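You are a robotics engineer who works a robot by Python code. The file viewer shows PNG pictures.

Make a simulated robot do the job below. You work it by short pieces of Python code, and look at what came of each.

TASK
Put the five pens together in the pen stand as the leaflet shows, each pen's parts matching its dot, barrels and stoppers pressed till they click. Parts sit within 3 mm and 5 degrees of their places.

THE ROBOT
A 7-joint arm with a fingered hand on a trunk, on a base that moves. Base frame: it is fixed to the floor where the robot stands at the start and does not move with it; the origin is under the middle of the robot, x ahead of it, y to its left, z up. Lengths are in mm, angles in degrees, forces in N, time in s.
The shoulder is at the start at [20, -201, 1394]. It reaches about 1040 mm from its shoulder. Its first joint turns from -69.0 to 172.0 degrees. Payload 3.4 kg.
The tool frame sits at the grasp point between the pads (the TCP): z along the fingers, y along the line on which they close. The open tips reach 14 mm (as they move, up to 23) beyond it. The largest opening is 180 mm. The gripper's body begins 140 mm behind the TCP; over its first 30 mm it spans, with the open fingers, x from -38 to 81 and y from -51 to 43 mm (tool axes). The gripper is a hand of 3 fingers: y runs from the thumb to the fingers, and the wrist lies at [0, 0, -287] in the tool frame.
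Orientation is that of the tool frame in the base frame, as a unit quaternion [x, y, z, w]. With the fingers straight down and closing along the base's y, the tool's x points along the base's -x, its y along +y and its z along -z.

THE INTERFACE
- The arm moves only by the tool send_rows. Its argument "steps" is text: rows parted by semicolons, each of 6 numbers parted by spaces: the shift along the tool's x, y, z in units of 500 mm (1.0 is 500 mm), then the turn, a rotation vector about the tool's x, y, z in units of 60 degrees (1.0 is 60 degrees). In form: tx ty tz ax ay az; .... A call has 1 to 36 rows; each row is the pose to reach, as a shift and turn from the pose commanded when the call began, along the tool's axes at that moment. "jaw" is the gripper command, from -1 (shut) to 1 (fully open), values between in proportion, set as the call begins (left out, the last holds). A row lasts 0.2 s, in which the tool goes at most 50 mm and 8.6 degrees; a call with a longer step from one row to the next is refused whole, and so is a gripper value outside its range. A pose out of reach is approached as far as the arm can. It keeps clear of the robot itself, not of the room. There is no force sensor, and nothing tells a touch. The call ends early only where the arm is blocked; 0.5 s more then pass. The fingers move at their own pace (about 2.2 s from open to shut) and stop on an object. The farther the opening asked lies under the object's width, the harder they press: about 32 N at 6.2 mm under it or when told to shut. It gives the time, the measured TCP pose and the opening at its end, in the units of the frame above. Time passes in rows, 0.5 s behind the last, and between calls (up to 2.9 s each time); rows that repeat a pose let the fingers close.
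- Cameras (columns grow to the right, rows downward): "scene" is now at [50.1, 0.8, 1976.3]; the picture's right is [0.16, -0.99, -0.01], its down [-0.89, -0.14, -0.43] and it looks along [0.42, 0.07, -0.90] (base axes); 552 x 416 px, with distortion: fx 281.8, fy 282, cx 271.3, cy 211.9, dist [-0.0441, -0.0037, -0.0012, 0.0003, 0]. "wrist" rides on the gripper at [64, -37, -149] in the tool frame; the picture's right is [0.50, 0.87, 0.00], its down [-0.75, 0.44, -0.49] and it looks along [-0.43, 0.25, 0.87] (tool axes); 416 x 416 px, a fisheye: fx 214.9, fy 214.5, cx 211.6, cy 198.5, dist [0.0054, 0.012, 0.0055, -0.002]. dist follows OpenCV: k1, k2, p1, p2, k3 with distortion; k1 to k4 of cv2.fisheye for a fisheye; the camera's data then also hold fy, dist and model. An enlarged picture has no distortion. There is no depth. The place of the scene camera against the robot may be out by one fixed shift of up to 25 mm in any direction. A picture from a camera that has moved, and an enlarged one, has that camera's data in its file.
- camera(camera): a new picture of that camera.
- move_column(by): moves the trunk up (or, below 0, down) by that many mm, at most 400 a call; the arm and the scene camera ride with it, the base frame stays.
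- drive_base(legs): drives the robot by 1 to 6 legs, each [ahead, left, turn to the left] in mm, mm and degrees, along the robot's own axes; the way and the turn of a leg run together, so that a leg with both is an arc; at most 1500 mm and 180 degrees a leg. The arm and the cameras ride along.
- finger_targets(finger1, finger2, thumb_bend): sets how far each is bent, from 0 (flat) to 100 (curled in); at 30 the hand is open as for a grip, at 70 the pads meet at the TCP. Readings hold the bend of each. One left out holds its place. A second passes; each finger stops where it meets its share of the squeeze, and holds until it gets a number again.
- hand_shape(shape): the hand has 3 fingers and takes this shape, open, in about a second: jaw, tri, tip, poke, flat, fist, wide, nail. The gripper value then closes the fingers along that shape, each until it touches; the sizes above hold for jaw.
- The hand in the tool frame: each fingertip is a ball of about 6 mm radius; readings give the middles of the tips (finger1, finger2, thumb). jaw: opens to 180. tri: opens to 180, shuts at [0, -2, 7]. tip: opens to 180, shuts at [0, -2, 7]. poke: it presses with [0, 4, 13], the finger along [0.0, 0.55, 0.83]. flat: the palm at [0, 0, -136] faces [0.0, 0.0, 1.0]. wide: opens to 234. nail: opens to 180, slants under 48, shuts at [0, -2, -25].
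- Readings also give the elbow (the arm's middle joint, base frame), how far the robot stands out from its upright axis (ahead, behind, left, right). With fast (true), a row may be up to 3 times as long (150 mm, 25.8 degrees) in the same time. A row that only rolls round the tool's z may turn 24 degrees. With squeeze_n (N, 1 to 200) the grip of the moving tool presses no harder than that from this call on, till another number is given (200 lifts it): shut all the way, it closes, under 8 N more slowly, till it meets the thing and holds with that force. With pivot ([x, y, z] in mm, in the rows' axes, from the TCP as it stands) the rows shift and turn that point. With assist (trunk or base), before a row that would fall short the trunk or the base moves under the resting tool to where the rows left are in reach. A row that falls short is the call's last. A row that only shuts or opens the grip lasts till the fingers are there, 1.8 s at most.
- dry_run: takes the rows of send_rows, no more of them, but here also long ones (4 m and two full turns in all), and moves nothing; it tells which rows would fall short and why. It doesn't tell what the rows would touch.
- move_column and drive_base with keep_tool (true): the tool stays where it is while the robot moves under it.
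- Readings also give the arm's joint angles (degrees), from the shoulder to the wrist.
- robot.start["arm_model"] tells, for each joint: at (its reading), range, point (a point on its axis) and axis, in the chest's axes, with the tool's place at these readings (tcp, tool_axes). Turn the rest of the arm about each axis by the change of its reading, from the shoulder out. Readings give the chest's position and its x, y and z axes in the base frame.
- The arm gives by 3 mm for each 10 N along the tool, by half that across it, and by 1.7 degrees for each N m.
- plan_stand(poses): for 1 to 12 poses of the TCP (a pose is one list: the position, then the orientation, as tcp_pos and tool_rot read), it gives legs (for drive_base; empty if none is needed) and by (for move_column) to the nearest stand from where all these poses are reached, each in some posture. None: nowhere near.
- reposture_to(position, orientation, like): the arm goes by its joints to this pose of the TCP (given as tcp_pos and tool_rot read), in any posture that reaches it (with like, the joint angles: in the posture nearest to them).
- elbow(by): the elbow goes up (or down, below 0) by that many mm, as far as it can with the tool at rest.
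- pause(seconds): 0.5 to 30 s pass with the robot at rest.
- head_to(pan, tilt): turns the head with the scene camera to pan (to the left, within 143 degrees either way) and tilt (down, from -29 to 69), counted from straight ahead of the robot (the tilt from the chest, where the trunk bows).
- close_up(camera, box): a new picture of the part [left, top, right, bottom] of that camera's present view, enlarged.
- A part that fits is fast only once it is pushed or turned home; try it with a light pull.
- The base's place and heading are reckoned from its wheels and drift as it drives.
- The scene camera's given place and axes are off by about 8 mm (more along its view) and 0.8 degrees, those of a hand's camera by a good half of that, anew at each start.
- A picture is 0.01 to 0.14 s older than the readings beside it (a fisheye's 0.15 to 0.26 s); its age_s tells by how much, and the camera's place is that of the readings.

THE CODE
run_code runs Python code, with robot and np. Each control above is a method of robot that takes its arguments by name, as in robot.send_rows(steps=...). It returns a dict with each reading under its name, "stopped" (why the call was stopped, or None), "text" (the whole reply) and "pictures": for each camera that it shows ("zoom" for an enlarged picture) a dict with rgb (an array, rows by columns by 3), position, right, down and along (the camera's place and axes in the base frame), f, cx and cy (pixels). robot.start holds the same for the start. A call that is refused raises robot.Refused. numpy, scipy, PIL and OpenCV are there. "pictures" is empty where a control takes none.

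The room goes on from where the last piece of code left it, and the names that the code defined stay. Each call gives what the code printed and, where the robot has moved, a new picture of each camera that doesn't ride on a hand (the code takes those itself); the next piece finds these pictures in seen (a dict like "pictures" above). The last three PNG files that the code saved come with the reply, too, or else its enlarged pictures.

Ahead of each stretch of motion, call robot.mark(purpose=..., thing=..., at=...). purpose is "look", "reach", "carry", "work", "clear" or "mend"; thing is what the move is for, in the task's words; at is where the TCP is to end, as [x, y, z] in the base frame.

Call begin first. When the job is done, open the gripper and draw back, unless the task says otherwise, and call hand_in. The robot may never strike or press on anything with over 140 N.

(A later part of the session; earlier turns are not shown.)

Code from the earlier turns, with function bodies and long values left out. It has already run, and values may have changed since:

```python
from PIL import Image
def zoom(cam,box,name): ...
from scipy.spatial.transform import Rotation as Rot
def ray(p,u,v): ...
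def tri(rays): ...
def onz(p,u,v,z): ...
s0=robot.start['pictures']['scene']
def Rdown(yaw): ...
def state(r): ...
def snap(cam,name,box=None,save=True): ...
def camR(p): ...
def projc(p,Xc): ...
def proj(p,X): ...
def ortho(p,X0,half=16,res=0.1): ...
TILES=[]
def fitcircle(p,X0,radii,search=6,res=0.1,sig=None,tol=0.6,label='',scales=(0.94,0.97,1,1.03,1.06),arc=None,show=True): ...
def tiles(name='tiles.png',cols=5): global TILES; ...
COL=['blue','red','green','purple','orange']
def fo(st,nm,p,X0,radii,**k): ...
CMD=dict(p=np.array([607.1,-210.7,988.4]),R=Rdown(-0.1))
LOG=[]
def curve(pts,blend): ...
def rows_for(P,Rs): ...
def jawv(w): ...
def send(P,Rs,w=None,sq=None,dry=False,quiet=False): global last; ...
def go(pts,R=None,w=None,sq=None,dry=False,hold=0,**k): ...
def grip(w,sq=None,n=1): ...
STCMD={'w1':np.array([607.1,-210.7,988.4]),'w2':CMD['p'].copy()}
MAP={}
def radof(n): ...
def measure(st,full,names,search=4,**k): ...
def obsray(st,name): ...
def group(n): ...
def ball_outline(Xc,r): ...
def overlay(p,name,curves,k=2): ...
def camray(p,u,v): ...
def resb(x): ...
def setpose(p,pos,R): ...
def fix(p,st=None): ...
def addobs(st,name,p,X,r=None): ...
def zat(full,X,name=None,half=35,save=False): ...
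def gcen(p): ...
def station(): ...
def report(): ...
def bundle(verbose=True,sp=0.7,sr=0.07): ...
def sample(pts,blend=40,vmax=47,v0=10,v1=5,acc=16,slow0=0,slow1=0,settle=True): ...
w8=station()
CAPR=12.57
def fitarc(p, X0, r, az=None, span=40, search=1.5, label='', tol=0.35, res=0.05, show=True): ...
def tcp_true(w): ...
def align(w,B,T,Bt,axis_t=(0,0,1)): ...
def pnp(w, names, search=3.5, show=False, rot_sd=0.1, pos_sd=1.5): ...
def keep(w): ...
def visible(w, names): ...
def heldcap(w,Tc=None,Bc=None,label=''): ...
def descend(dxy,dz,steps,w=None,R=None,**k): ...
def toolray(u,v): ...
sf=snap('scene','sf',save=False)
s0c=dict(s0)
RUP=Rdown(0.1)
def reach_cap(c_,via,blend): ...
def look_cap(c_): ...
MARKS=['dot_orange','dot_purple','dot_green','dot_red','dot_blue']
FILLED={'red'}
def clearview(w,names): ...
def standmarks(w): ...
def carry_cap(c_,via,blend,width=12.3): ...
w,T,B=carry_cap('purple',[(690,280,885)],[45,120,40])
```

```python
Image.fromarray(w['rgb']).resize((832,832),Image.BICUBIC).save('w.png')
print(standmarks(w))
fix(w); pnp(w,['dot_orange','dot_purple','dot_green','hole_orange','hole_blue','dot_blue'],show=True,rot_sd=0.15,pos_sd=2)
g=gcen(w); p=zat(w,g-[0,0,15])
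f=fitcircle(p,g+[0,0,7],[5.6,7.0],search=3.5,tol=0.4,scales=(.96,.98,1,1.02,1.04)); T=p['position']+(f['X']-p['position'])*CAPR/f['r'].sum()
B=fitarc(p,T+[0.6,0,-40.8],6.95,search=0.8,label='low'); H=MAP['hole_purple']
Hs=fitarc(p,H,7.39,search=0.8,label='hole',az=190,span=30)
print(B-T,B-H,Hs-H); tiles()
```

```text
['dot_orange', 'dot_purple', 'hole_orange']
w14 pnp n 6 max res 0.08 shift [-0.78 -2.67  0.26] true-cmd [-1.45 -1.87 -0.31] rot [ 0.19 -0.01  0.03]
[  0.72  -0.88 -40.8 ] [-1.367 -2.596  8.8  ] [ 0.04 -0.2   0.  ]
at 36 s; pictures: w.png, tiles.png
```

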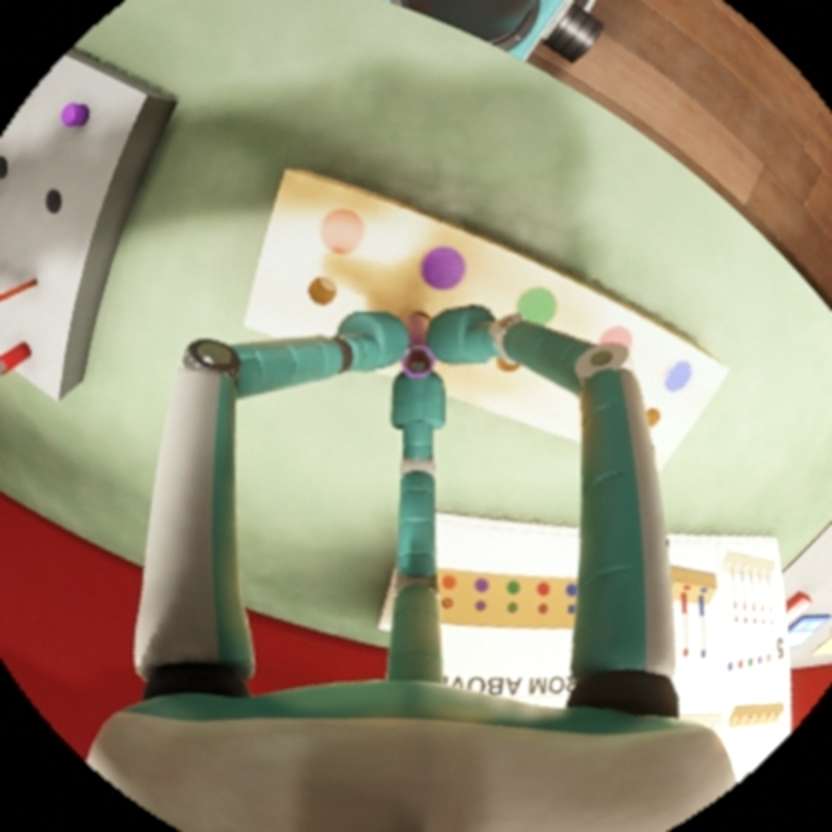

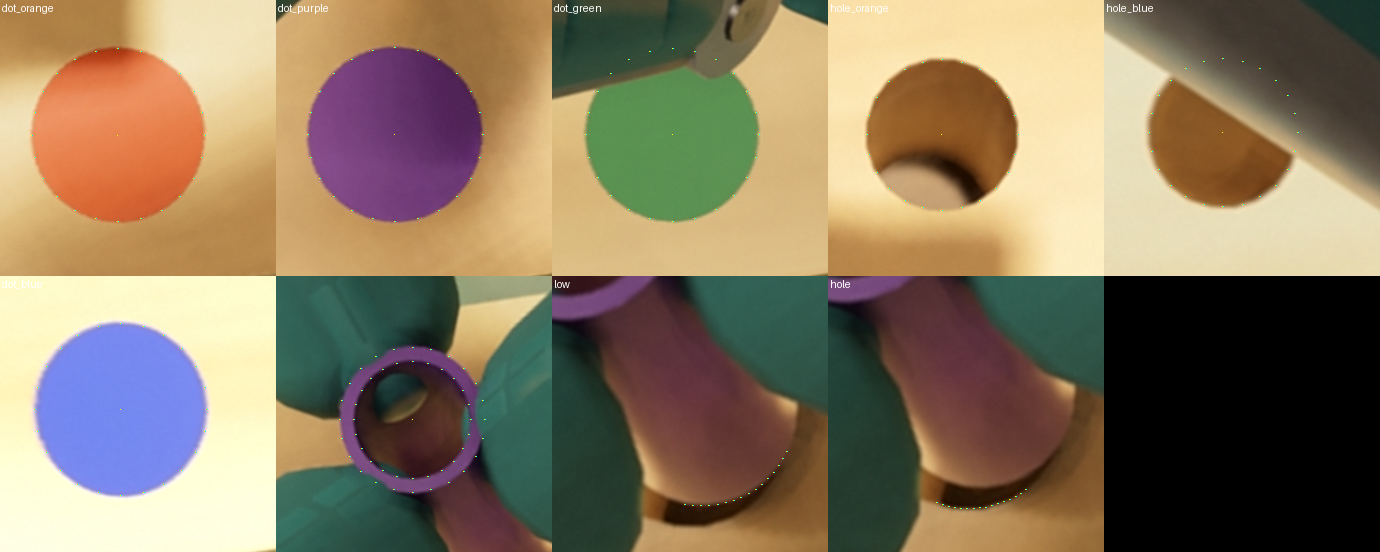

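```python
for n in ['th4','stop_purple']:
    f=fitcircle(zat(w,MAP[n]),MAP[n],radof(n),search=5,tol=0.4,label=n); print(n,f['X']-MAP[n])
sf=snap('scene','sf',save=False); fix(sf,'s1')
for n in ['dot_blue','dot_red','hole_blue','th4','stop_purple','stop_orange']:
    f=fitcircle(zat(sf,MAP[n]),MAP[n],radof(n),search=6,tol=0.5,label=n); print('scene',n,f['X']-MAP[n])
B=fitarc(p,T+[0.8,-1.3,-40.8],6.95,search=0.6,label='low'); print(B-T,B-H)
tiles()
```

```text
th4 [-0.04  0.47  0.  ]
stop_purple [-0.26   0.642  0.   ]
scene dot_blue [-0.894 -2.846  0.   ]
scene dot_red [-0.926 -3.019  0.   ]
scene hole_blue [-0.723 -2.753  0.   ]
scene th4 [-0.709 -3.217  0.   ]
scene stop_purple [-1.07  -3.307  0.   ]
scene stop_orange [-1.164 -3.248  0.   ]
[  0.72  -0.88 -40.8 ] [-1.367 -2.596  8.8  ]
at 36 s; pictures: tiles.png
```

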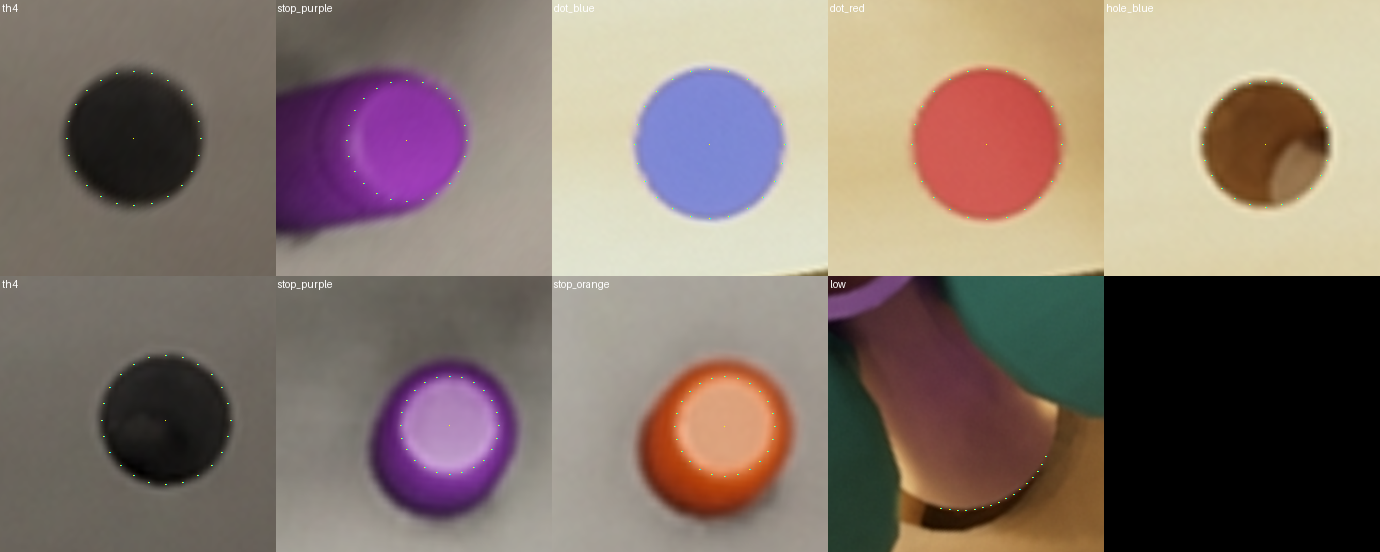

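```python
def standmarks(w):
    out=[]
    for n in MARKS+['hole_'+c for c in COL if c not in FILLED]:
        u,v=proj(w,MAP[n])[0]
        if np.hypot(u-211,v-198)>200: continue
        if v<156 or (u>332 and v<300) or (u<85 and v<300): out.append(n)
    return out
def lower_cap(c_,w,T,B,h=4.5):
    H=MAP['hole_'+c_]
    pn,Rn=align(w,B,T,H+[0,0,h])
    Tc=camR(w).T@(T-w['position']);Bc=camR(w).T@(B-w['position'])
    e=tcp_true(w)-CMD['p']
    r=go([pn],R=Rn,vmax=8,v0=4,v1=3,acc=3)
    w2_=station(); setpose(w2_,w2_['position']+(CMD['p']+e-tcp_true(w2_)),camR(w2_)); pnp(w2_,standmarks(w2_),rot_sd=0.15,pos_sd=2)
    g=gcen(w2_); p=zat(w2_,g-[0,0,15],'z1',save=True)
    T=w2_['position']+camR(w2_)@Tc; B0=w2_['position']+camR(w2_)@Bc
    B=fitarc(p,B0,6.95,search=0.5,label='low'); 
    print('predicted low-hole',(B0-H).round(2),'fitted',(B-H).round(2),'low-top',(B-T).round(2)); tiles()
    return w2_,T,B
w,T,B=lower_cap('purple',w,T,B)
```

```text
t 37.0 rows 3 cmd [493.53 351.74 840.3 ] meas-cmd [-0.33  0.36  1.6 ] rot [0.14 0.14 0.01] grip 15.7  
w15 pnp n 5 max res 0.07 shift [0.26 1.99 0.92] true-cmd [-0.95 -1.28  0.37] rot [-0.27  0.12  0.  ]
predicted low-hole [0.42 0.26 5.18] fitted [0.48 0.14 5.18] low-top [ -0.03  -0.45 -40.81]
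at 37 s; pictures: scene, z1.png, tiles.png
```

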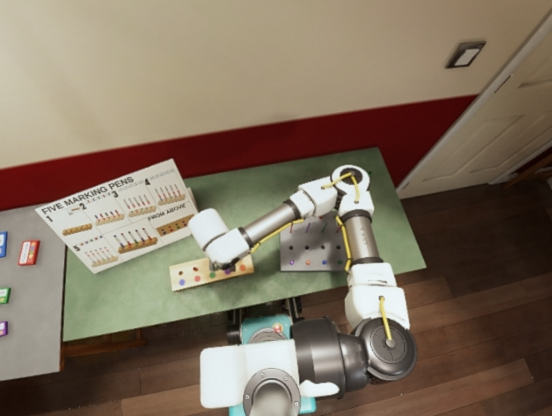

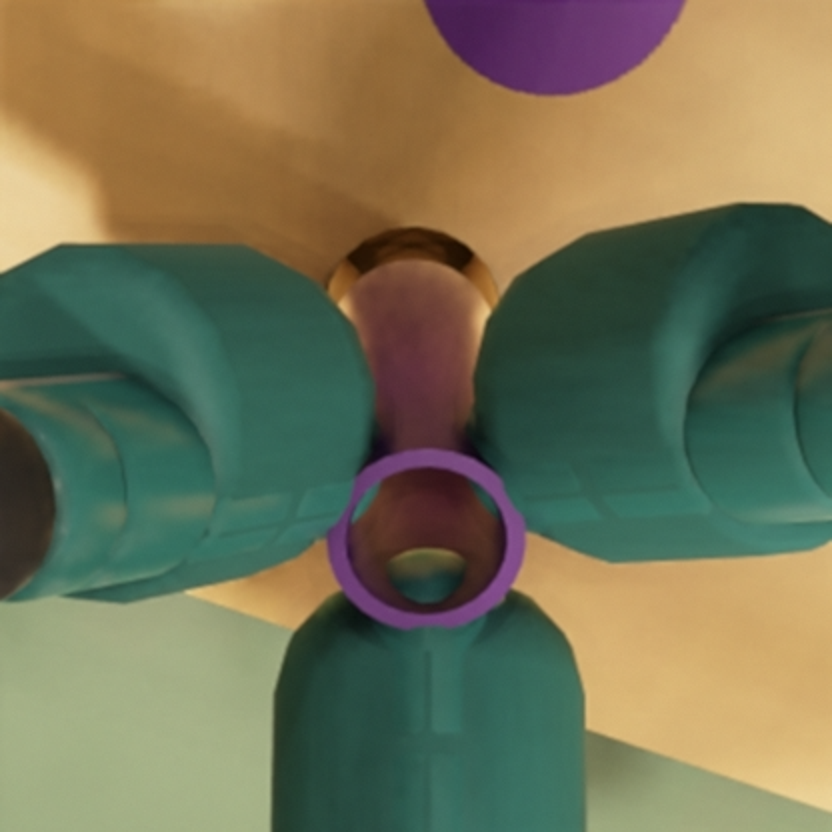

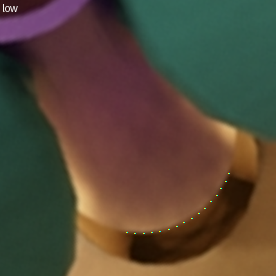

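```python
def restation(w,marks=None):
    e=tcp_true(w)-CMD_at[w['st']] if w['st'] in CMD_at else 0
    return station()
def nextstation(w):
    e=tcp_true(w)-STCMD[w['st']]
    n=station(); setpose(n,n['position']+(CMD['p']+e-tcp_true(n)),camR(n)); return n
def insert_cap(c_,w,T,B,depth=22):
    H=MAP['hole_'+c_]; off=B-H
    Tc=camR(w).T@(T-w['position'])
    dz=off[2]+depth
    r=descend(-off[:2],dz,[0.6,off[2]-1.5,off[2]+1,off[2]+4.5,off[2]+10,off[2]+16,dz-1.8])
    n=nextstation(w); pnp(n,standmarks(n),rot_sd=0.15,pos_sd=2)
    p=zat(n,gcen(n),'z1',save=True); T0=n['position']+camR(n)@Tc
    f=fitcircle(p,T0,[5.6,7.0],search=3.5,tol=0.4,scales=(.96,.98,1,1.02,1.04)); T=p['position']+(f['X']-p['position'])*CAPR/f['r'].sum()
    print('top-hole',(T-H).round(2),'slip in hand',(T-T0).round(2)); tiles()
    return n
def release_cap(c_,w):
    H=MAP['hole_'+c_]; FILLED.add(c_)
    robot.mark(purpose='clear',thing=c_+' cap',at=list(CMD['p']))
    r=grip(28,n=2)
    n=nextstation(w); pnp(n,standmarks(n),rot_sd=0.15,pos_sd=2); p=zat(n,gcen(n),'z2',save=True)
    f=fitcircle(p,H+[0,0,17],[5.6,7.0],search=3.5,tol=0.4,scales=(.96,.98,1,1.02,1.04)); T=p['position']+(f['X']-p['position'])*CAPR/f['r'].sum()
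    print('released top-hole',(T-H).round(2)); tiles()
    return n,T-H
w=insert_cap('purple',w,T,B)
```

```text
t 39.0 rows 9 cmd [493.05 351.59 813.13] meas-cmd [-0.15  1.31  0.87] rot [0.14 0.14 0.01] grip 15.7  
w16 pnp n 5 max res 0.09 shift [-0.09  0.53  1.12] true-cmd [-0.87 -0.57  1.6 ] rot [0.21 0.13 0.06]
top-hole [ 0.36  1.07 19.77] slip in hand [ 0.24 -0.09 -0.28]
at 39 s; pictures: scene, z1.png, tiles.png
```

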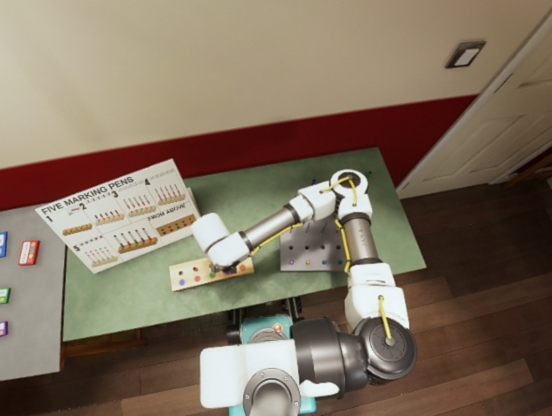

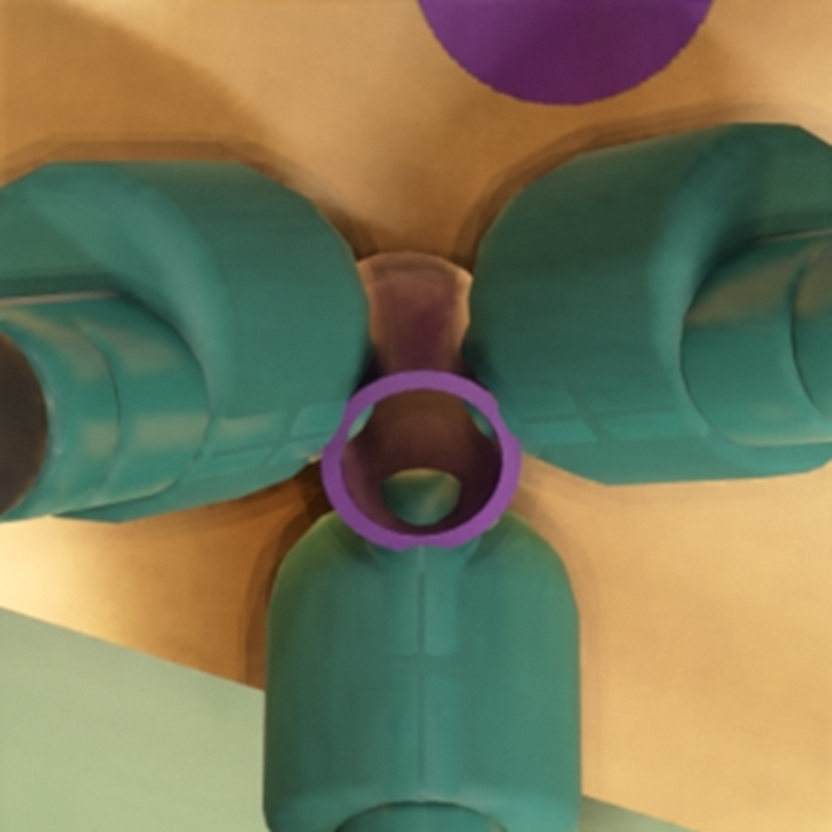

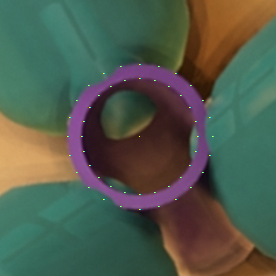

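```python
w,o=release_cap('purple',w)
if abs(o[2]-18)<2.5:
    w,off=reach_cap('orange',[(690,270,895),(745,70,895)],[45,120,60,50])
```

```text
t 40.5 rows 2 cmd [493.05 351.59 813.13] meas-cmd [-0.25  1.71  0.67] rot [0.25 0.25 0.02] grip 28.7  
  weak hole_blue 93 0.078
w17 pnp n 4 max res 0.05 shift [-0.02  0.53 -1.35] true-cmd [-0.91 -0.09  0.23] rot [0.19 0.19 0.05]
released top-hole [ 0.22 -0.57 18.23]
t 45.1 rows 20 cmd [722.15  -0.93 807.18] meas-cmd [-0.65 -0.37  0.12] rot [ 0.11 -0.11  0.01] grip 29.7  
top-g by size [0.31 0.94 5.47] by height [0.43 1.   5.19] read-cmd [-0.51 -0.69 -0.19] 237 0.024301286076827466
at 45 s; pictures: scene, z2.png, z1.png, tiles.png
```

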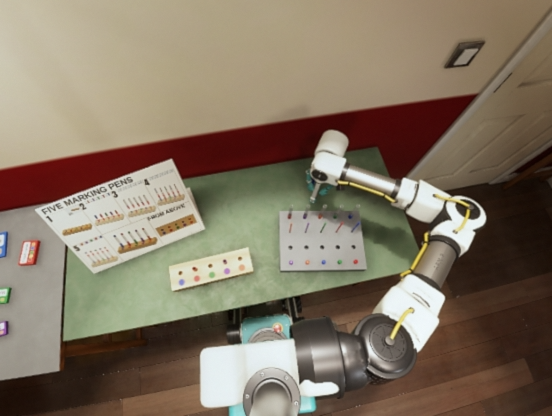

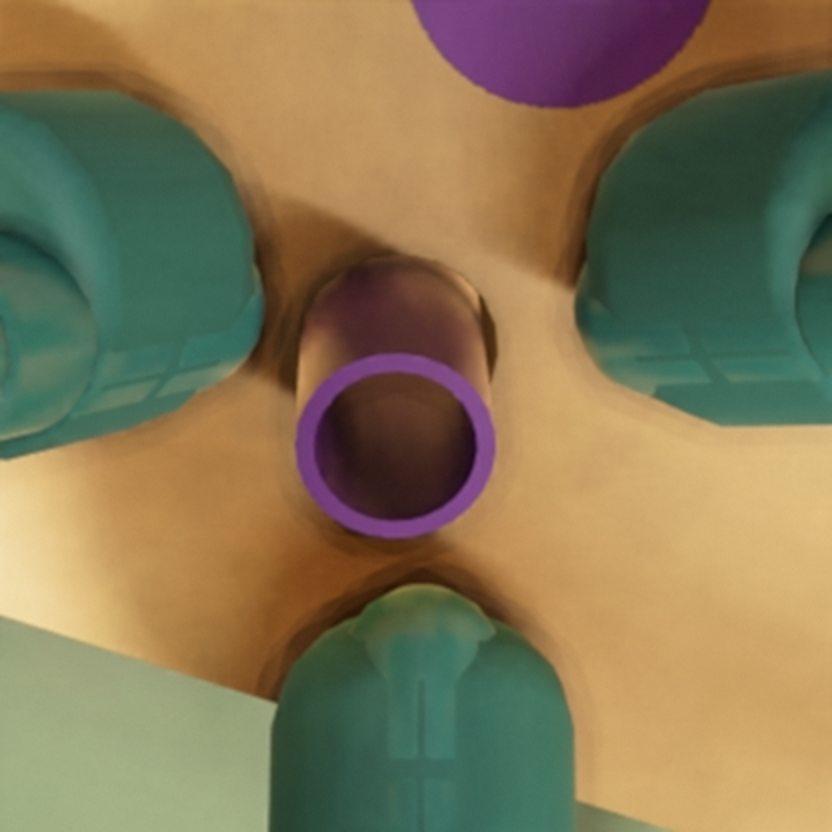

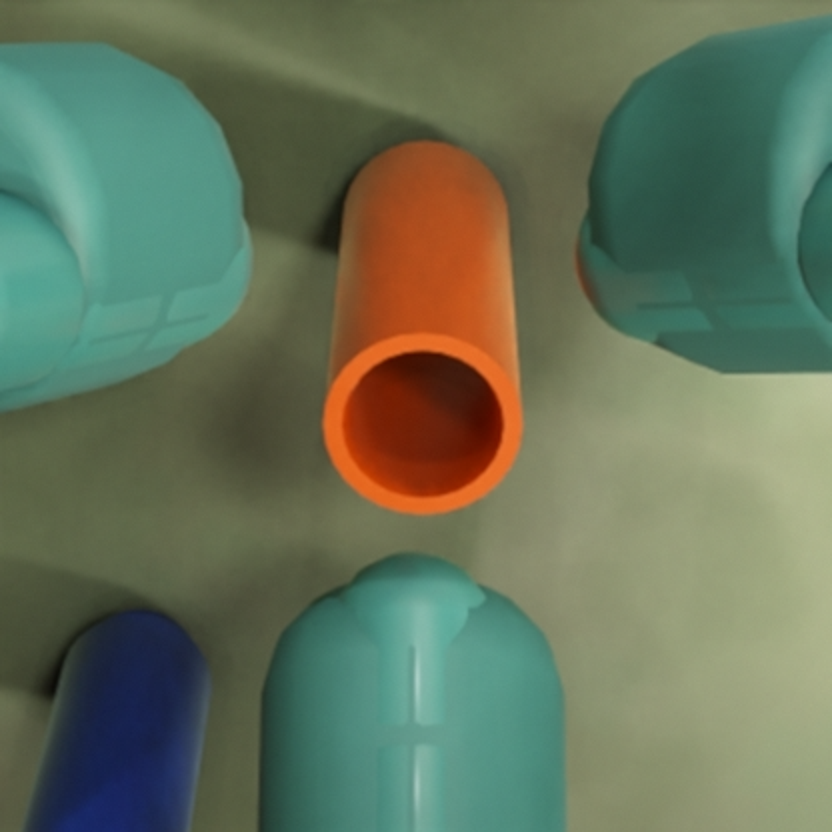

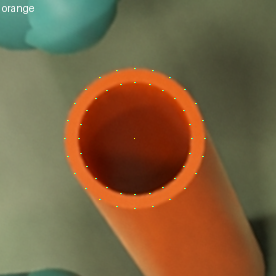

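```python
def heldcap(w,Tc=None,Bc=None,label='',search=1.2):
    g=gcen(w); p=zat(w,g-[0,0,15])
    T0=g+[0,0,8] if Tc is None else w['position']+camR(w)@Tc
    f=fitcircle(p,T0,[5.6,7.0],search=3.5,tol=0.4,label=label+' top',scales=(.96,.98,1,1.02,1.04))
    k=CAPR/np.sum(f['r']); T=p['position']+(f['X']-p['position'])*k
    B0=g-[0,0,33] if Bc is None else w['position']+camR(w)@Bc
    B0=p['position']+(B0-p['position'])*(T[2]-40.8-p['position'][2])/(B0[2]-p['position'][2])
    B=fitarc(p,B0,6.95,span=36,search=2.0 if Bc is None else search,label=label+' low')
    print('top-g',(T-g).round(2),'low-top',(B-T).round(2),'low-g',(B-g).round(2))
    return T,B,p
STANDOFF=np.array([-1.2,-0.8,0.])
def carry_cap(c_,via,blend,width=12.3):
    H=MAP['hole_'+c_]
    robot.mark(purpose='reach',thing=c_+' cap',at=list(CMD['p']))
    r=grip(width,n=2); print(r['fingertips'])
    w=station(); T,B,p=heldcap(w,label='gripped')
    Tc=camR(w).T@(T-w['position']);Bc=camR(w).T@(B-w['position'])
    robot.mark(purpose='carry',thing=c_+' cap',at=list(H+[0,0,17]))
    p0=CMD['p']; tgt=H+[0,0,13]+(tcp_true(w)-B)-STANDOFF
    r=go([p0+[0,0,via[0][2]-p0[2]]]+via+[tgt+[0,0,55],tgt],blend=blend,v0=8,v1=6,slow0=5,slow1=5); print(r['fingertips'])
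    w=station(); pnp(w,standmarks(w),rot_sd=0.15,pos_sd=2,search=5); T,B,p=heldcap(w,Tc,Bc,label='hover'); print('low-hole',(B-H).round(2))
    Image.fromarray(p['rgb']).resize((832,832),Image.BICUBIC).save('z1.png'); tiles()
    return w,T,B
w,T,B=carry_cap('orange',[(750,90,895),(680,270,895)],[45,60,100,40])
```

```text
t 46.8 rows 2 cmd [722.15  -0.93 807.18] meas-cmd [-0.35 -0.17 -0.18] rot [0.11 0.   0.01] grip 15.1  
[[7.7, 6.0, 5.9], [-7.1, 5.5, 5.9], [-0.9, -12.0, 5.8]]
top-g [ 0.41 -1.19  7.21] low-top [ -0.46   0.43 -40.8 ] low-g [ -0.05  -0.75 -33.59]
t 50.8 rows 17 cmd [500.45 300.19 848.49] meas-cmd [-0.15 -0.59  0.71] rot [0.23 0.11 0.01] grip 15.5  
[[8.3, 3.8, 4.9], [-7.7, 3.7, 5.4], [0.0, -13.0, 5.7]]
w20 pnp n 5 max res 0.14 shift [-0.59 -0.95 -0.07] true-cmd [-1.63 -1.84 -0.62] rot [ 0.23 -0.09  0.  ]
top-g [ 0.21 -2.88  7.98] low-top [  0.02   1.55 -40.8 ] low-g [  0.23  -1.33 -32.82]
low-hole [-0.15 -1.6  13.15]
at 51 s; pictures: scene, z1.png, tiles.png
```

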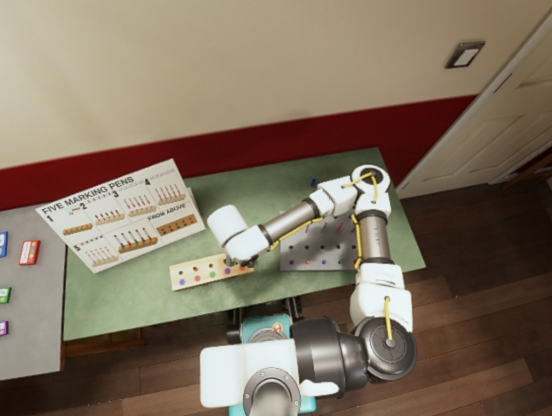

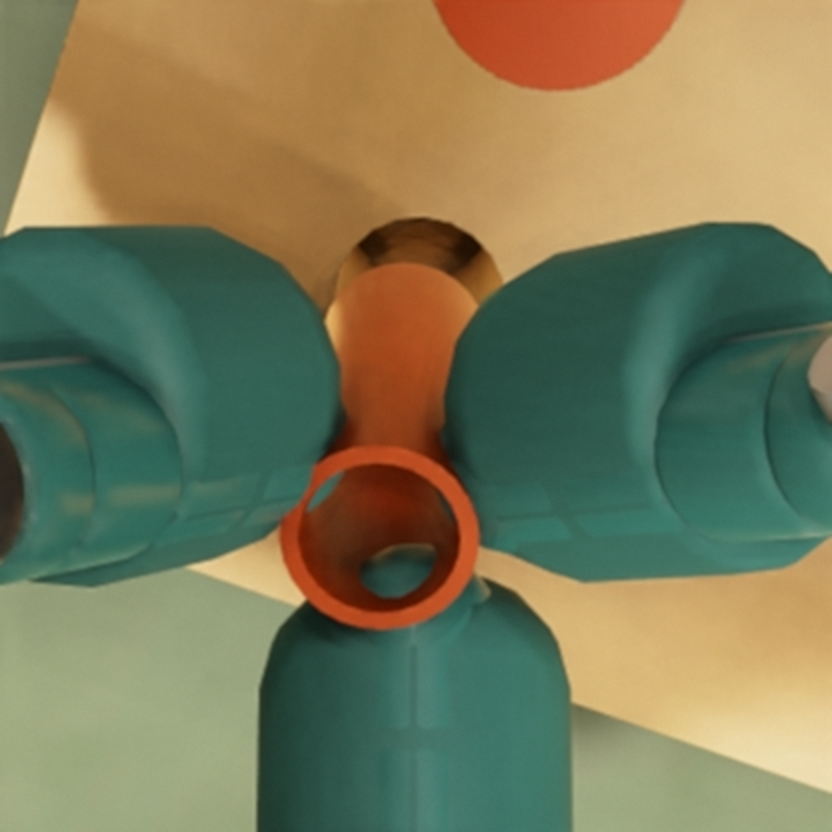

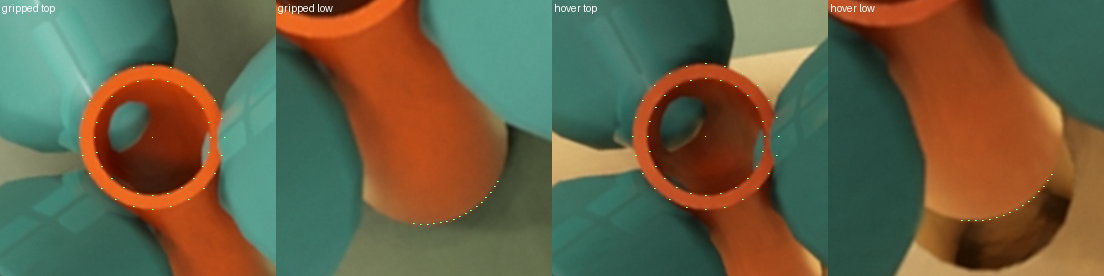

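```python
w,T,B=lower_cap('orange',w,T,B)
H=MAP['hole_orange']
if np.linalg.norm((B-H)[:2])<1.2 and np.linalg.norm((B-T)[:2])<0.8:
    w=insert_cap('orange',w,T,B,depth=21.5)
```

```text
t 51.9 rows 3 cmd [500.62 303.32 839.76] meas-cmd [-0.62 -0.22  0.04] rot [ 0.11 -0.03 -0.1 ] grip 16.0  
  weak dot_blue 120 0.075
w21 pnp n 4 max res 0.09 shift [0.45 0.12 0.24] true-cmd [-1.03 -0.78 -0.15] rot [ 0.25 -0.07 -0.03]
predicted low-hole [0.57 1.08 4.97] fitted [0.41 1.06 4.97] low-top [ -0.18  -0.   -40.83]
t 54.1 rows 9 cmd [500.21 302.26 813.3 ] meas-cmd [-1.91  1.64  1.8 ] rot [-0.   -0.03 -0.1 ] grip 16.1  
w22 pnp n 4 max res 0.1 shift [-0.23 -0.08  0.45] true-cmd [-1.   -0.53  0.47] rot [ 0.08 -0.11  0.02]
top-hole [ 0.37 -0.37 19.89] slip in hand [ 0.15 -0.62 -0.06]
at 54 s; pictures: scene, z1.png, tiles.png
```

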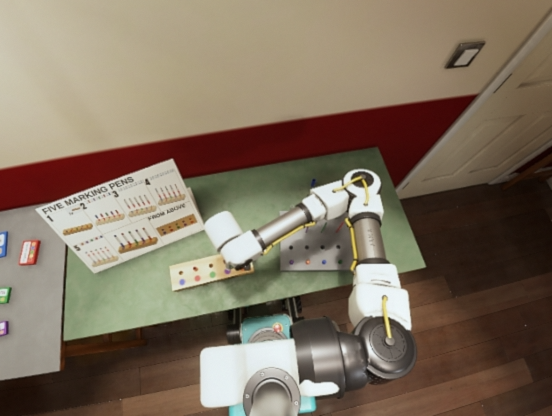

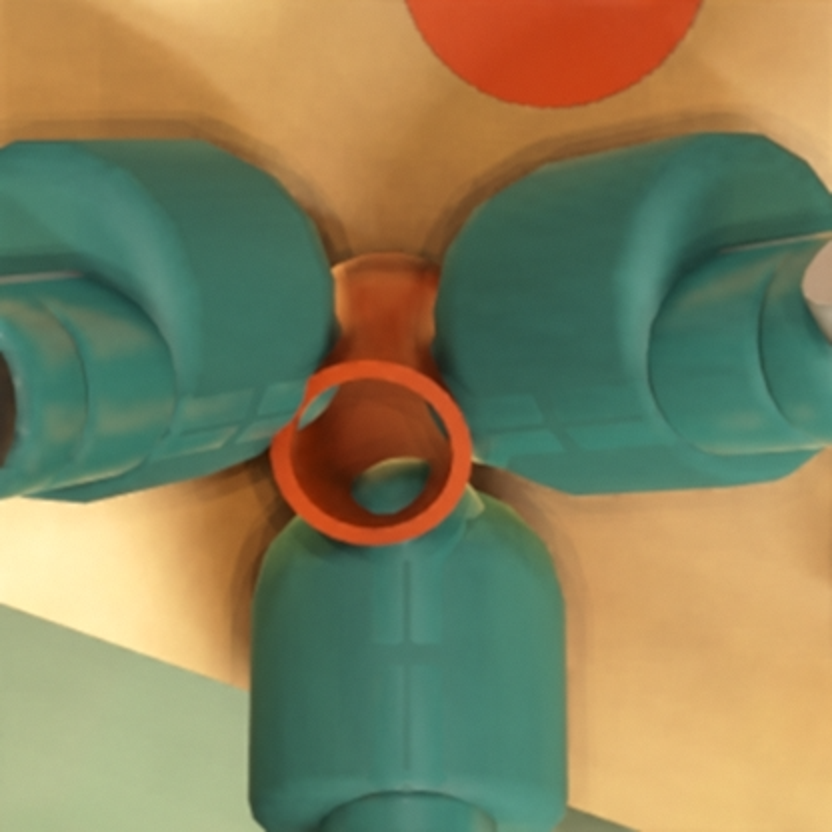

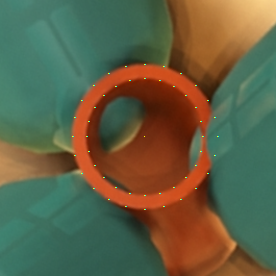

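```python
w,o=release_cap('orange',w)
if abs(o[2]-18.3)<1.5:
    w,off=reach_cap('blue',[(690,260,895),(765,90,890)],[45,100,60,50])
```

```text
t 55.5 rows 2 cmd [500.21 302.26 813.3 ] meas-cmd [-1.81  1.74  1.9 ] rot [-0.   -0.03 -0.21] grip 28.9  
w23 pnp n 4 max res 0.13 shift [-0.29 -0.24 -0.35] true-cmd [-0.87 -0.31  0.37] rot [ 0.14 -0.17  0.02]
released top-hole [ 0.09 -0.66 18.1 ]
t 60.1 rows 19 cmd [775.03  -1.42 807.18] meas-cmd [-0.83  0.62  0.82] rot [-0.    0.11 -0.1 ] grip 29.7  
top-g by size [1.42 1.42 5.34] by height [1.02 1.19 6.31] read-cmd [-0.34 -2.21 -1.31] 239 0.024511713478968036
at 60 s; pictures: scene, z2.png, z1.png, tiles.png
```

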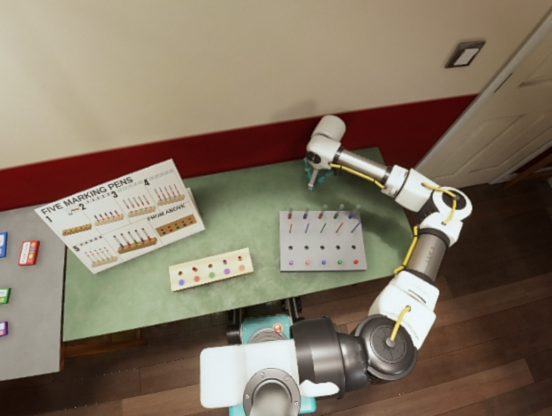

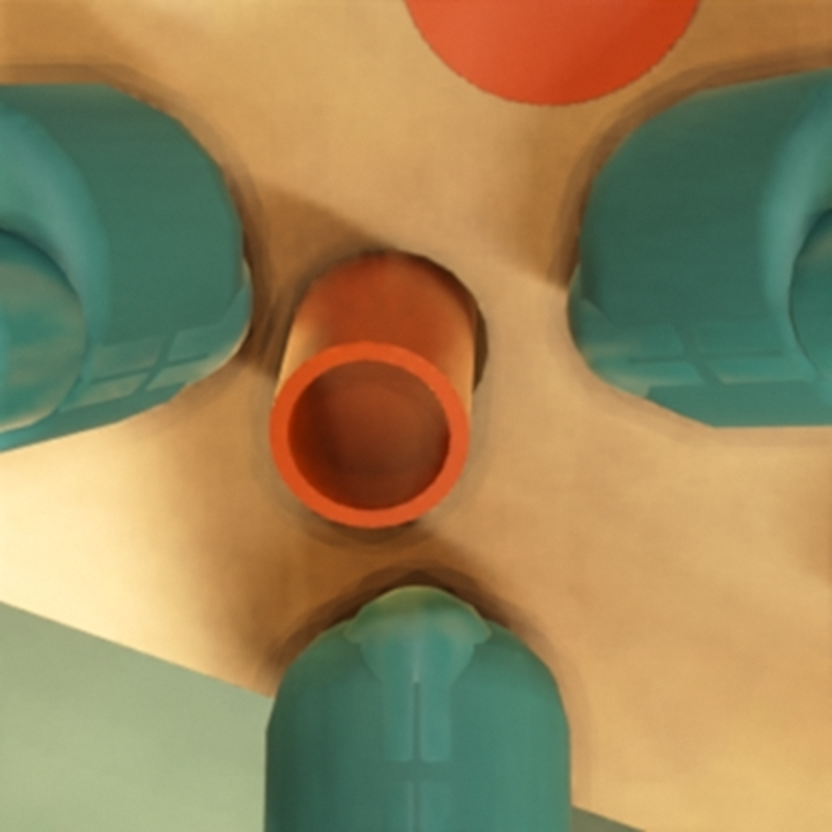

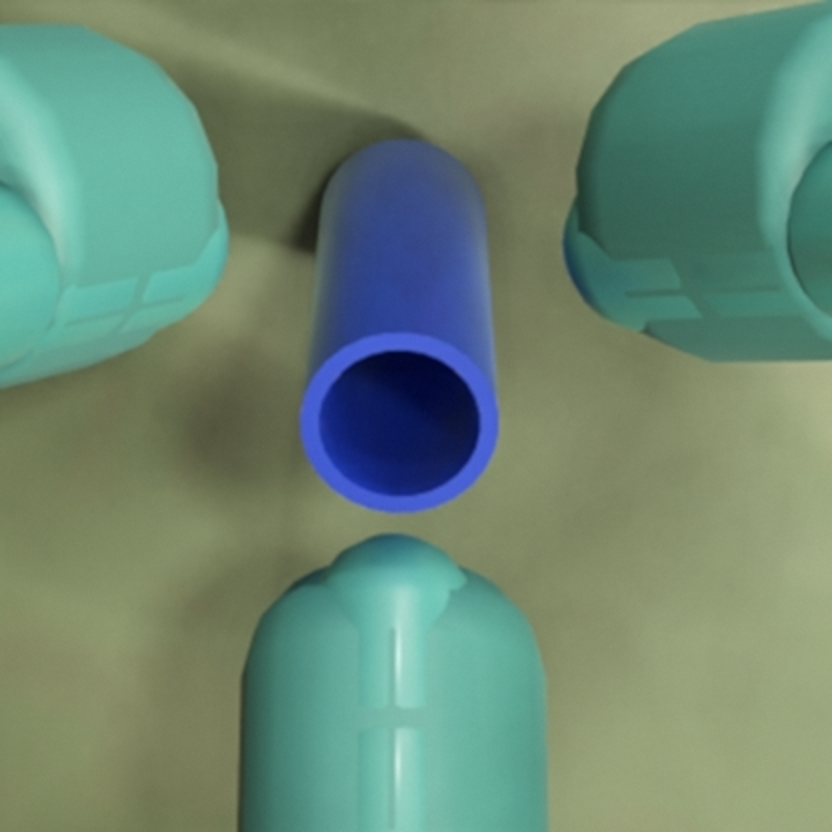

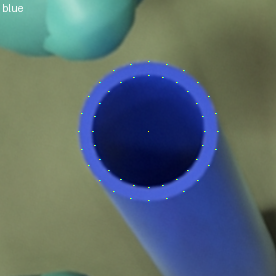

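```python
def nudge(d):
    p0=CMD['p'].copy(); return send([p0+np.array(d)],[CMD['R']])
nudge([off[0]-0.1,off[1]-0.1,0])
w,T,B=carry_cap('blue',[(765,90,890),(610,320,890)],[45,60,100,40])
```

```text
t 60.7 rows 1 cmd [776.35  -0.11 807.18] meas-cmd [ 0.25 -0.39  1.32] rot [-0.    0.11  0.01] grip 29.7  
t 62.5 rows 2 cmd [776.35  -0.11 807.18] meas-cmd [ 0.35 -0.19  1.72] rot [-0.    0.11 -0.1 ] grip 15.1  
[[10.0, 5.7, 5.9], [-7.5, 5.1, 6.5], [-0.6, -11.1, 6.1]]
top-g [-0.64 -0.24  6.21] low-top [  0.4   -0.96 -40.8 ] low-g [ -0.24  -1.2  -34.59]
t 67.5 rows 20 cmd [469.42 506.23 849.49] meas-cmd [-0.12  1.37  2.51] rot [ 0.34  0.   -0.1 ] grip 15.2  
[[9.9, 5.6, 5.6], [-7.9, 4.0, 5.1], [-0.6, -11.1, 6.1]]
w26 pnp n 5 max res 0.08 shift [-2.14  0.28  1.1 ] true-cmd [-1.38  0.43  1.35] rot [0.18 0.06 0.  ]
top-g [-0.66 -0.79  6.36] low-top [  0.58  -0.06 -40.8 ] low-g [ -0.09  -0.84 -34.44]
low-hole [-0.02  1.62 14.5 ]
at 68 s; pictures: scene, z1.png, tiles.png
```

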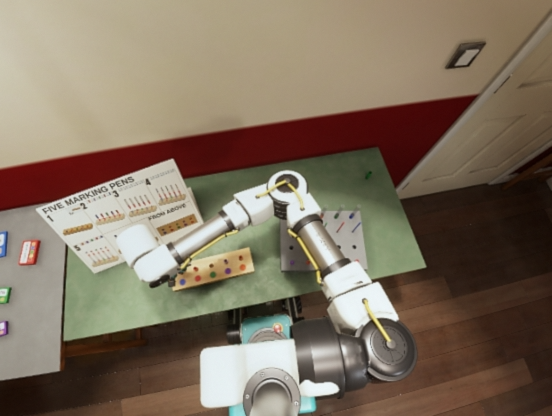

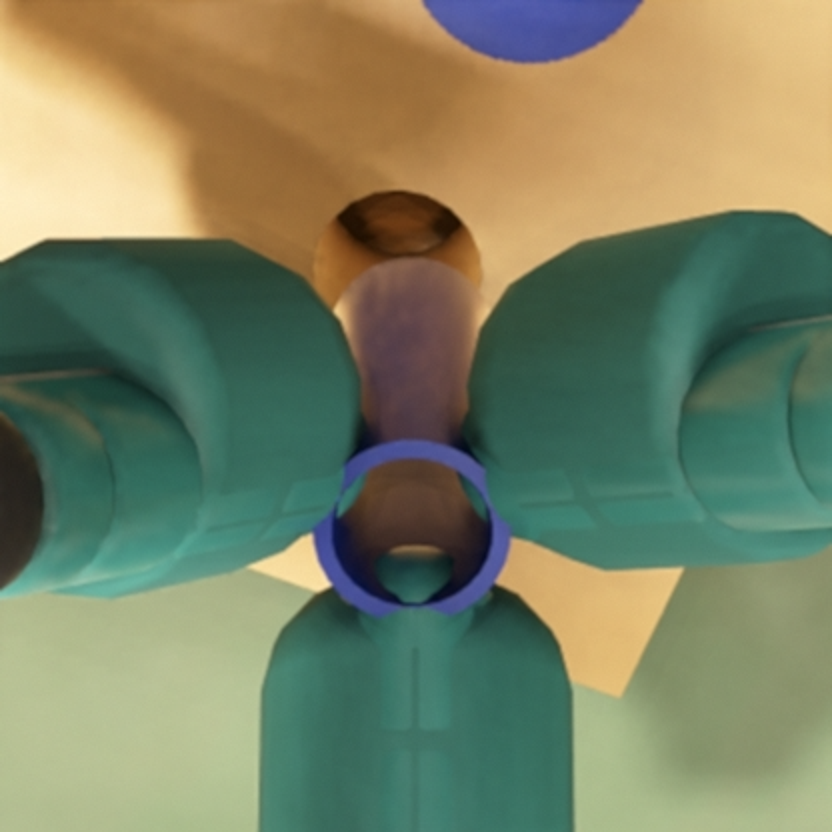

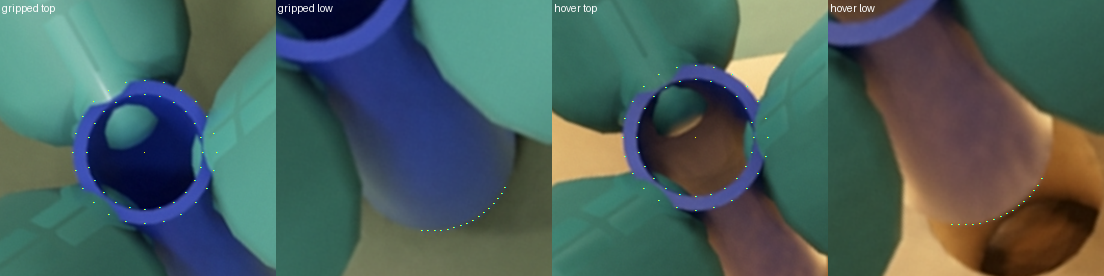

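```python
w,T,B=lower_cap('blue',w,T,B)
H=MAP['hole_blue']
if np.linalg.norm((B-H)[:2])<1.3 and np.linalg.norm((B-T)[:2])<0.8:
    w=insert_cap('blue',w,T,B,depth=21.5)
```

```text
t 68.9 rows 4 cmd [470.03 504.55 839.49] meas-cmd [ 0.97  1.05 -0.19] rot [ 0.15 -0.24  0.01] grip 15.0  
w27 pnp n 5 max res 0.03 shift [ 1.45 -1.13 -1.3 ] true-cmd [ 0.19 -0.69  0.1 ] rot [ 0.19 -0.28  0.02]
predicted low-hole [ 1.82 -1.12  3.24] fitted [ 1.42 -1.26  3.24] low-top [ -0.16  -0.13 -40.8 ]
at 69 s; pictures: scene, z1.png, tiles.png
```

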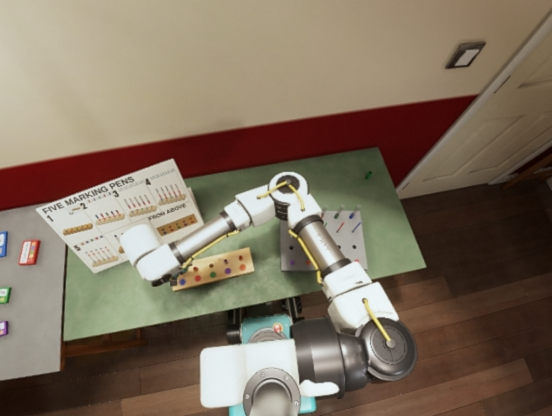

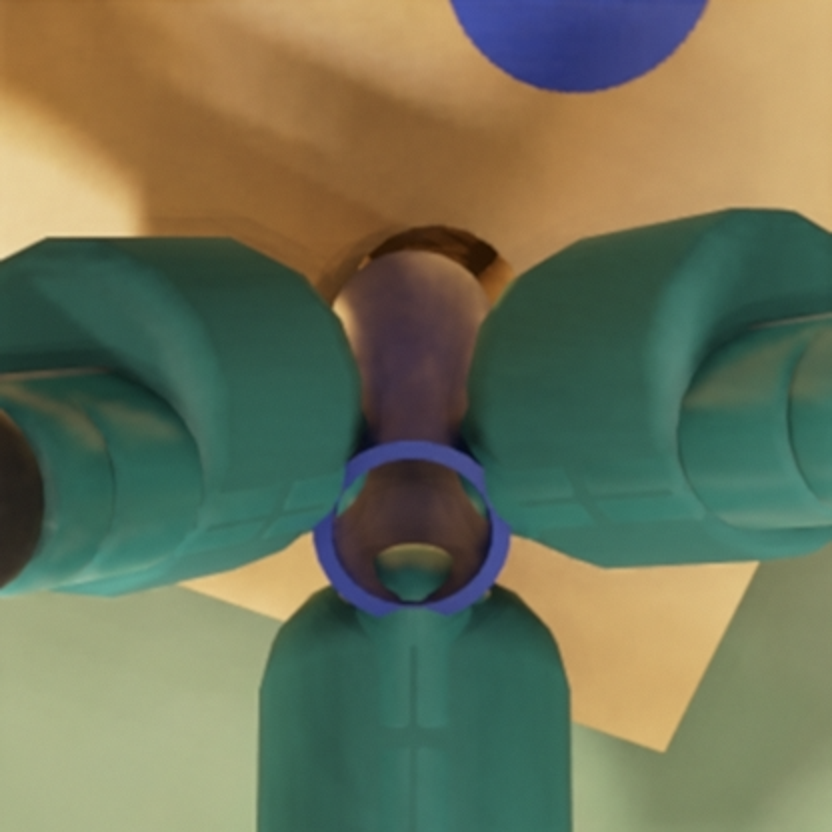

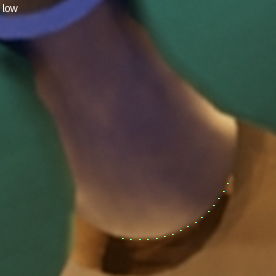

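```python
Tc=camR(w).T@(T-w['position']);Bc=camR(w).T@(B-w['position'])
for i in range(2):
    last=robot.pause(seconds=0.6); print(last['t'],np.array(last['tcp_pos'])-CMD['p'],last['chest position'],last['robot x, y, heading'])
    w=nextstation(w); pnp(w,standmarks(w),rot_sd=0.15,pos_sd=2)
p=zat(w,gcen(w)-[0,0,15]); T=w['position']+camR(w)@Tc; B=fitarc(p,w['position']+camR(w)@Bc,6.95,search=0.5); print(B-H,B-T); TILES.clear()
for L in LOG[-14:]: print(L['r']['t'],L['r']['chest position'],L['r']['robot x, y, heading'],L['r']['joint angles'])
```

```text
69.5 [ 0.868  1.049 -0.185] [190.0, 232.4, 1203.8] [171.1, 235.4, -0.1]
w28 pnp n 5 max res 0.05 shift [-0.39  0.66 -0.47] true-cmd [-0.04 -0.15 -0.33] rot [ 0.16 -0.3   0.02]
70.1 [ 0.868  1.049 -0.085] [190.0, 232.4, 1203.8] [171.1, 235.4, -0.1]
w29 pnp n 5 max res 0.05 shift [-0.09 -0.13  0.2 ] true-cmd [-0.07 -0.18 -0.08] rot [ 0.23 -0.26  0.03]
[ 1.144 -0.573  3.06 ] [ -0.168   0.036 -40.803]
37.0 [191.2, 231.0, 1202.3] [171.1, 235.4, -0.1] [80.1, 11.2, -92.7, 129.9, 76.6, -92.8, 28.5]
39.0 [191.1, 230.8, 1202.3] [171.1, 235.3, -0.1] [78.0, 11.3, -95.6, 128.7, 72.9, -91.3, 27.7]
40.5 [191.1, 231.1, 1202.3] [171.1, 235.4, -0.1] [77.9, 11.3, -95.6, 128.8, 72.8, -91.3, 27.7]
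45.1 [190.1, 227.2, 1203.0] [171.1, 235.4, -0.1] [77.9, 52.5, -86.6, 112.3, 77.4, -85.2, -30.0]
46.8 [190.1, 227.2, 1203.0] [171.1, 235.4, -0.1] [77.9, 52.5, -86.6, 112.3, 77.4, -85.2, -30.0]
50.8 [189.8, 230.6, 1205.0] [171.1, 235.4, -0.1] [80.4, 18.4, -92.2, 135.7, 76.6, -94.5, 27.1]
51.9 [189.9, 230.8, 1205.0] [171.1, 235.4, -0.1] [80.4, 15.9, -93.5, 133.5, 76.8, -95.7, 27.6]
54.1 [189.8, 230.7, 1205.0] [171.1, 235.4, -0.1] [78.3, 16.2, -96.3, 132.5, 73.0, -94.3, 26.8]
55.5 [189.8, 230.7, 1205.0] [171.1, 235.4, -0.1] [78.3, 16.2, -96.3, 132.5, 72.9, -94.3, 26.8]
60.1 [191.1, 226.8, 1202.7] [171.1, 235.4, -0.1] [79.8, 46.9, -86.7, 101.1, 79.1, -85.2, -35.7]
60.7 [191.2, 226.9, 1202.7] [171.1, 235.4, -0.1] [79.8, 46.6, -86.7, 100.8, 79.1, -85.3, -35.6]
62.5 [191.1, 226.9, 1202.7] [171.1, 235.4, -0.1] [79.8, 46.5, -86.7, 100.8, 79.1, -85.3, -35.6]
67.5 [190.1, 232.3, 1203.8] [171.1, 235.3, -0.1] [82.3, -13.3, -93.4, 107.8, 79.0, -92.6, 31.1]
68.9 [190.0, 232.4, 1203.8] [171.1, 235.4, -0.1] [81.4, -12.8, -94.3, 107.4, 78.3, -91.7, 30.3]
at 70 s; pictures: scene, 311_zoom.png, 312_zoom.png, 313_zoom.png
```

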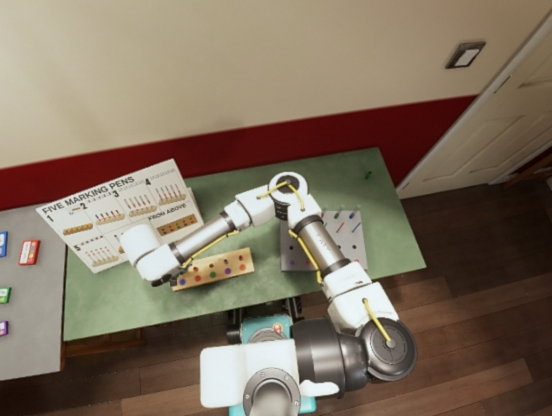

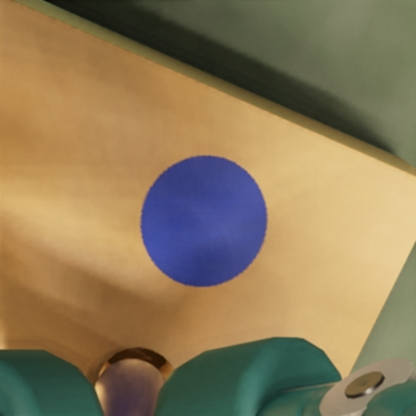

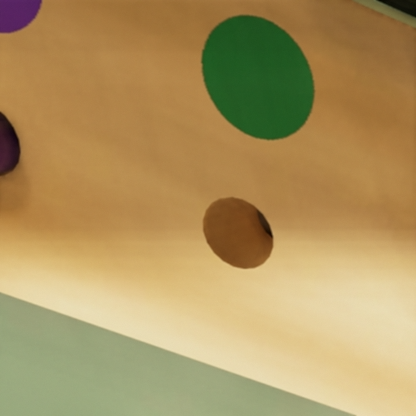

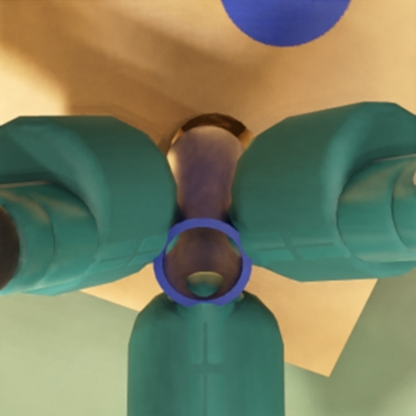

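```python
def insert_cap(c_,w,T,B,depth=21.5):
    H=MAP['hole_'+c_]; off=B-H
    Tc=camR(w).T@(T-w['position'])
    dz=off[2]+depth
    r=descend(-off[:2],dz,[0.2,max(off[2]-2.2,0.6),off[2]-0.5,off[2]+1.5,off[2]+5,off[2]+10,off[2]+16,dz-1.8])
    n=nextstation(w); pnp(n,standmarks(n),rot_sd=0.15,pos_sd=2)
    p=zat(n,gcen(n),'z1',save=True); T0=n['position']+camR(n)@Tc
    f=fitcircle(p,T0,[5.6,7.0],search=3.5,tol=0.4,scales=(.96,.98,1,1.02,1.04)); T=p['position']+(f['X']-p['position'])*CAPR/f['r'].sum()
    print('top-hole',(T-H).round(2),'slip in hand',(T-T0).round(2)); tiles()
    return n,T-H
w,o=insert_cap('blue',w,T,B)
if o[2]<21.5 and np.linalg.norm(o[:2])<1.6:
    w,o=release_cap('blue',w)
```

```text
t 72.5 rows 10 cmd [468.89 505.12 814.93] meas-cmd [0.41 0.78 0.17] rot [ 0.15 -0.24  0.01] grip 14.8  
w30 pnp n 5 max res 0.05 shift [-0.63  0.15  0.45] true-cmd [-0.62  0.12  0.44] rot [ 0.15 -0.43  0.05]
top-hole [ 0.16 -0.29 19.32] slip in hand [ 0.53 -0.55 -0.5 ]
t 73.9 rows 2 cmd [468.89 505.12 814.93] meas-cmd [0.51 0.68 0.17] rot [ 0.15 -0.24 -0.1 ] grip 26.5  
w31 pnp n 5 max res 0.09 shift [ 0.79 -0.72 -0.6 ] true-cmd [ 0.3  -0.36 -0.06] rot [ 0.2  -0.43  0.01]
released top-hole [-0.6   0.12 18.27]
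at 74 s; pictures: scene, z1.png, z2.png, tiles.png
```

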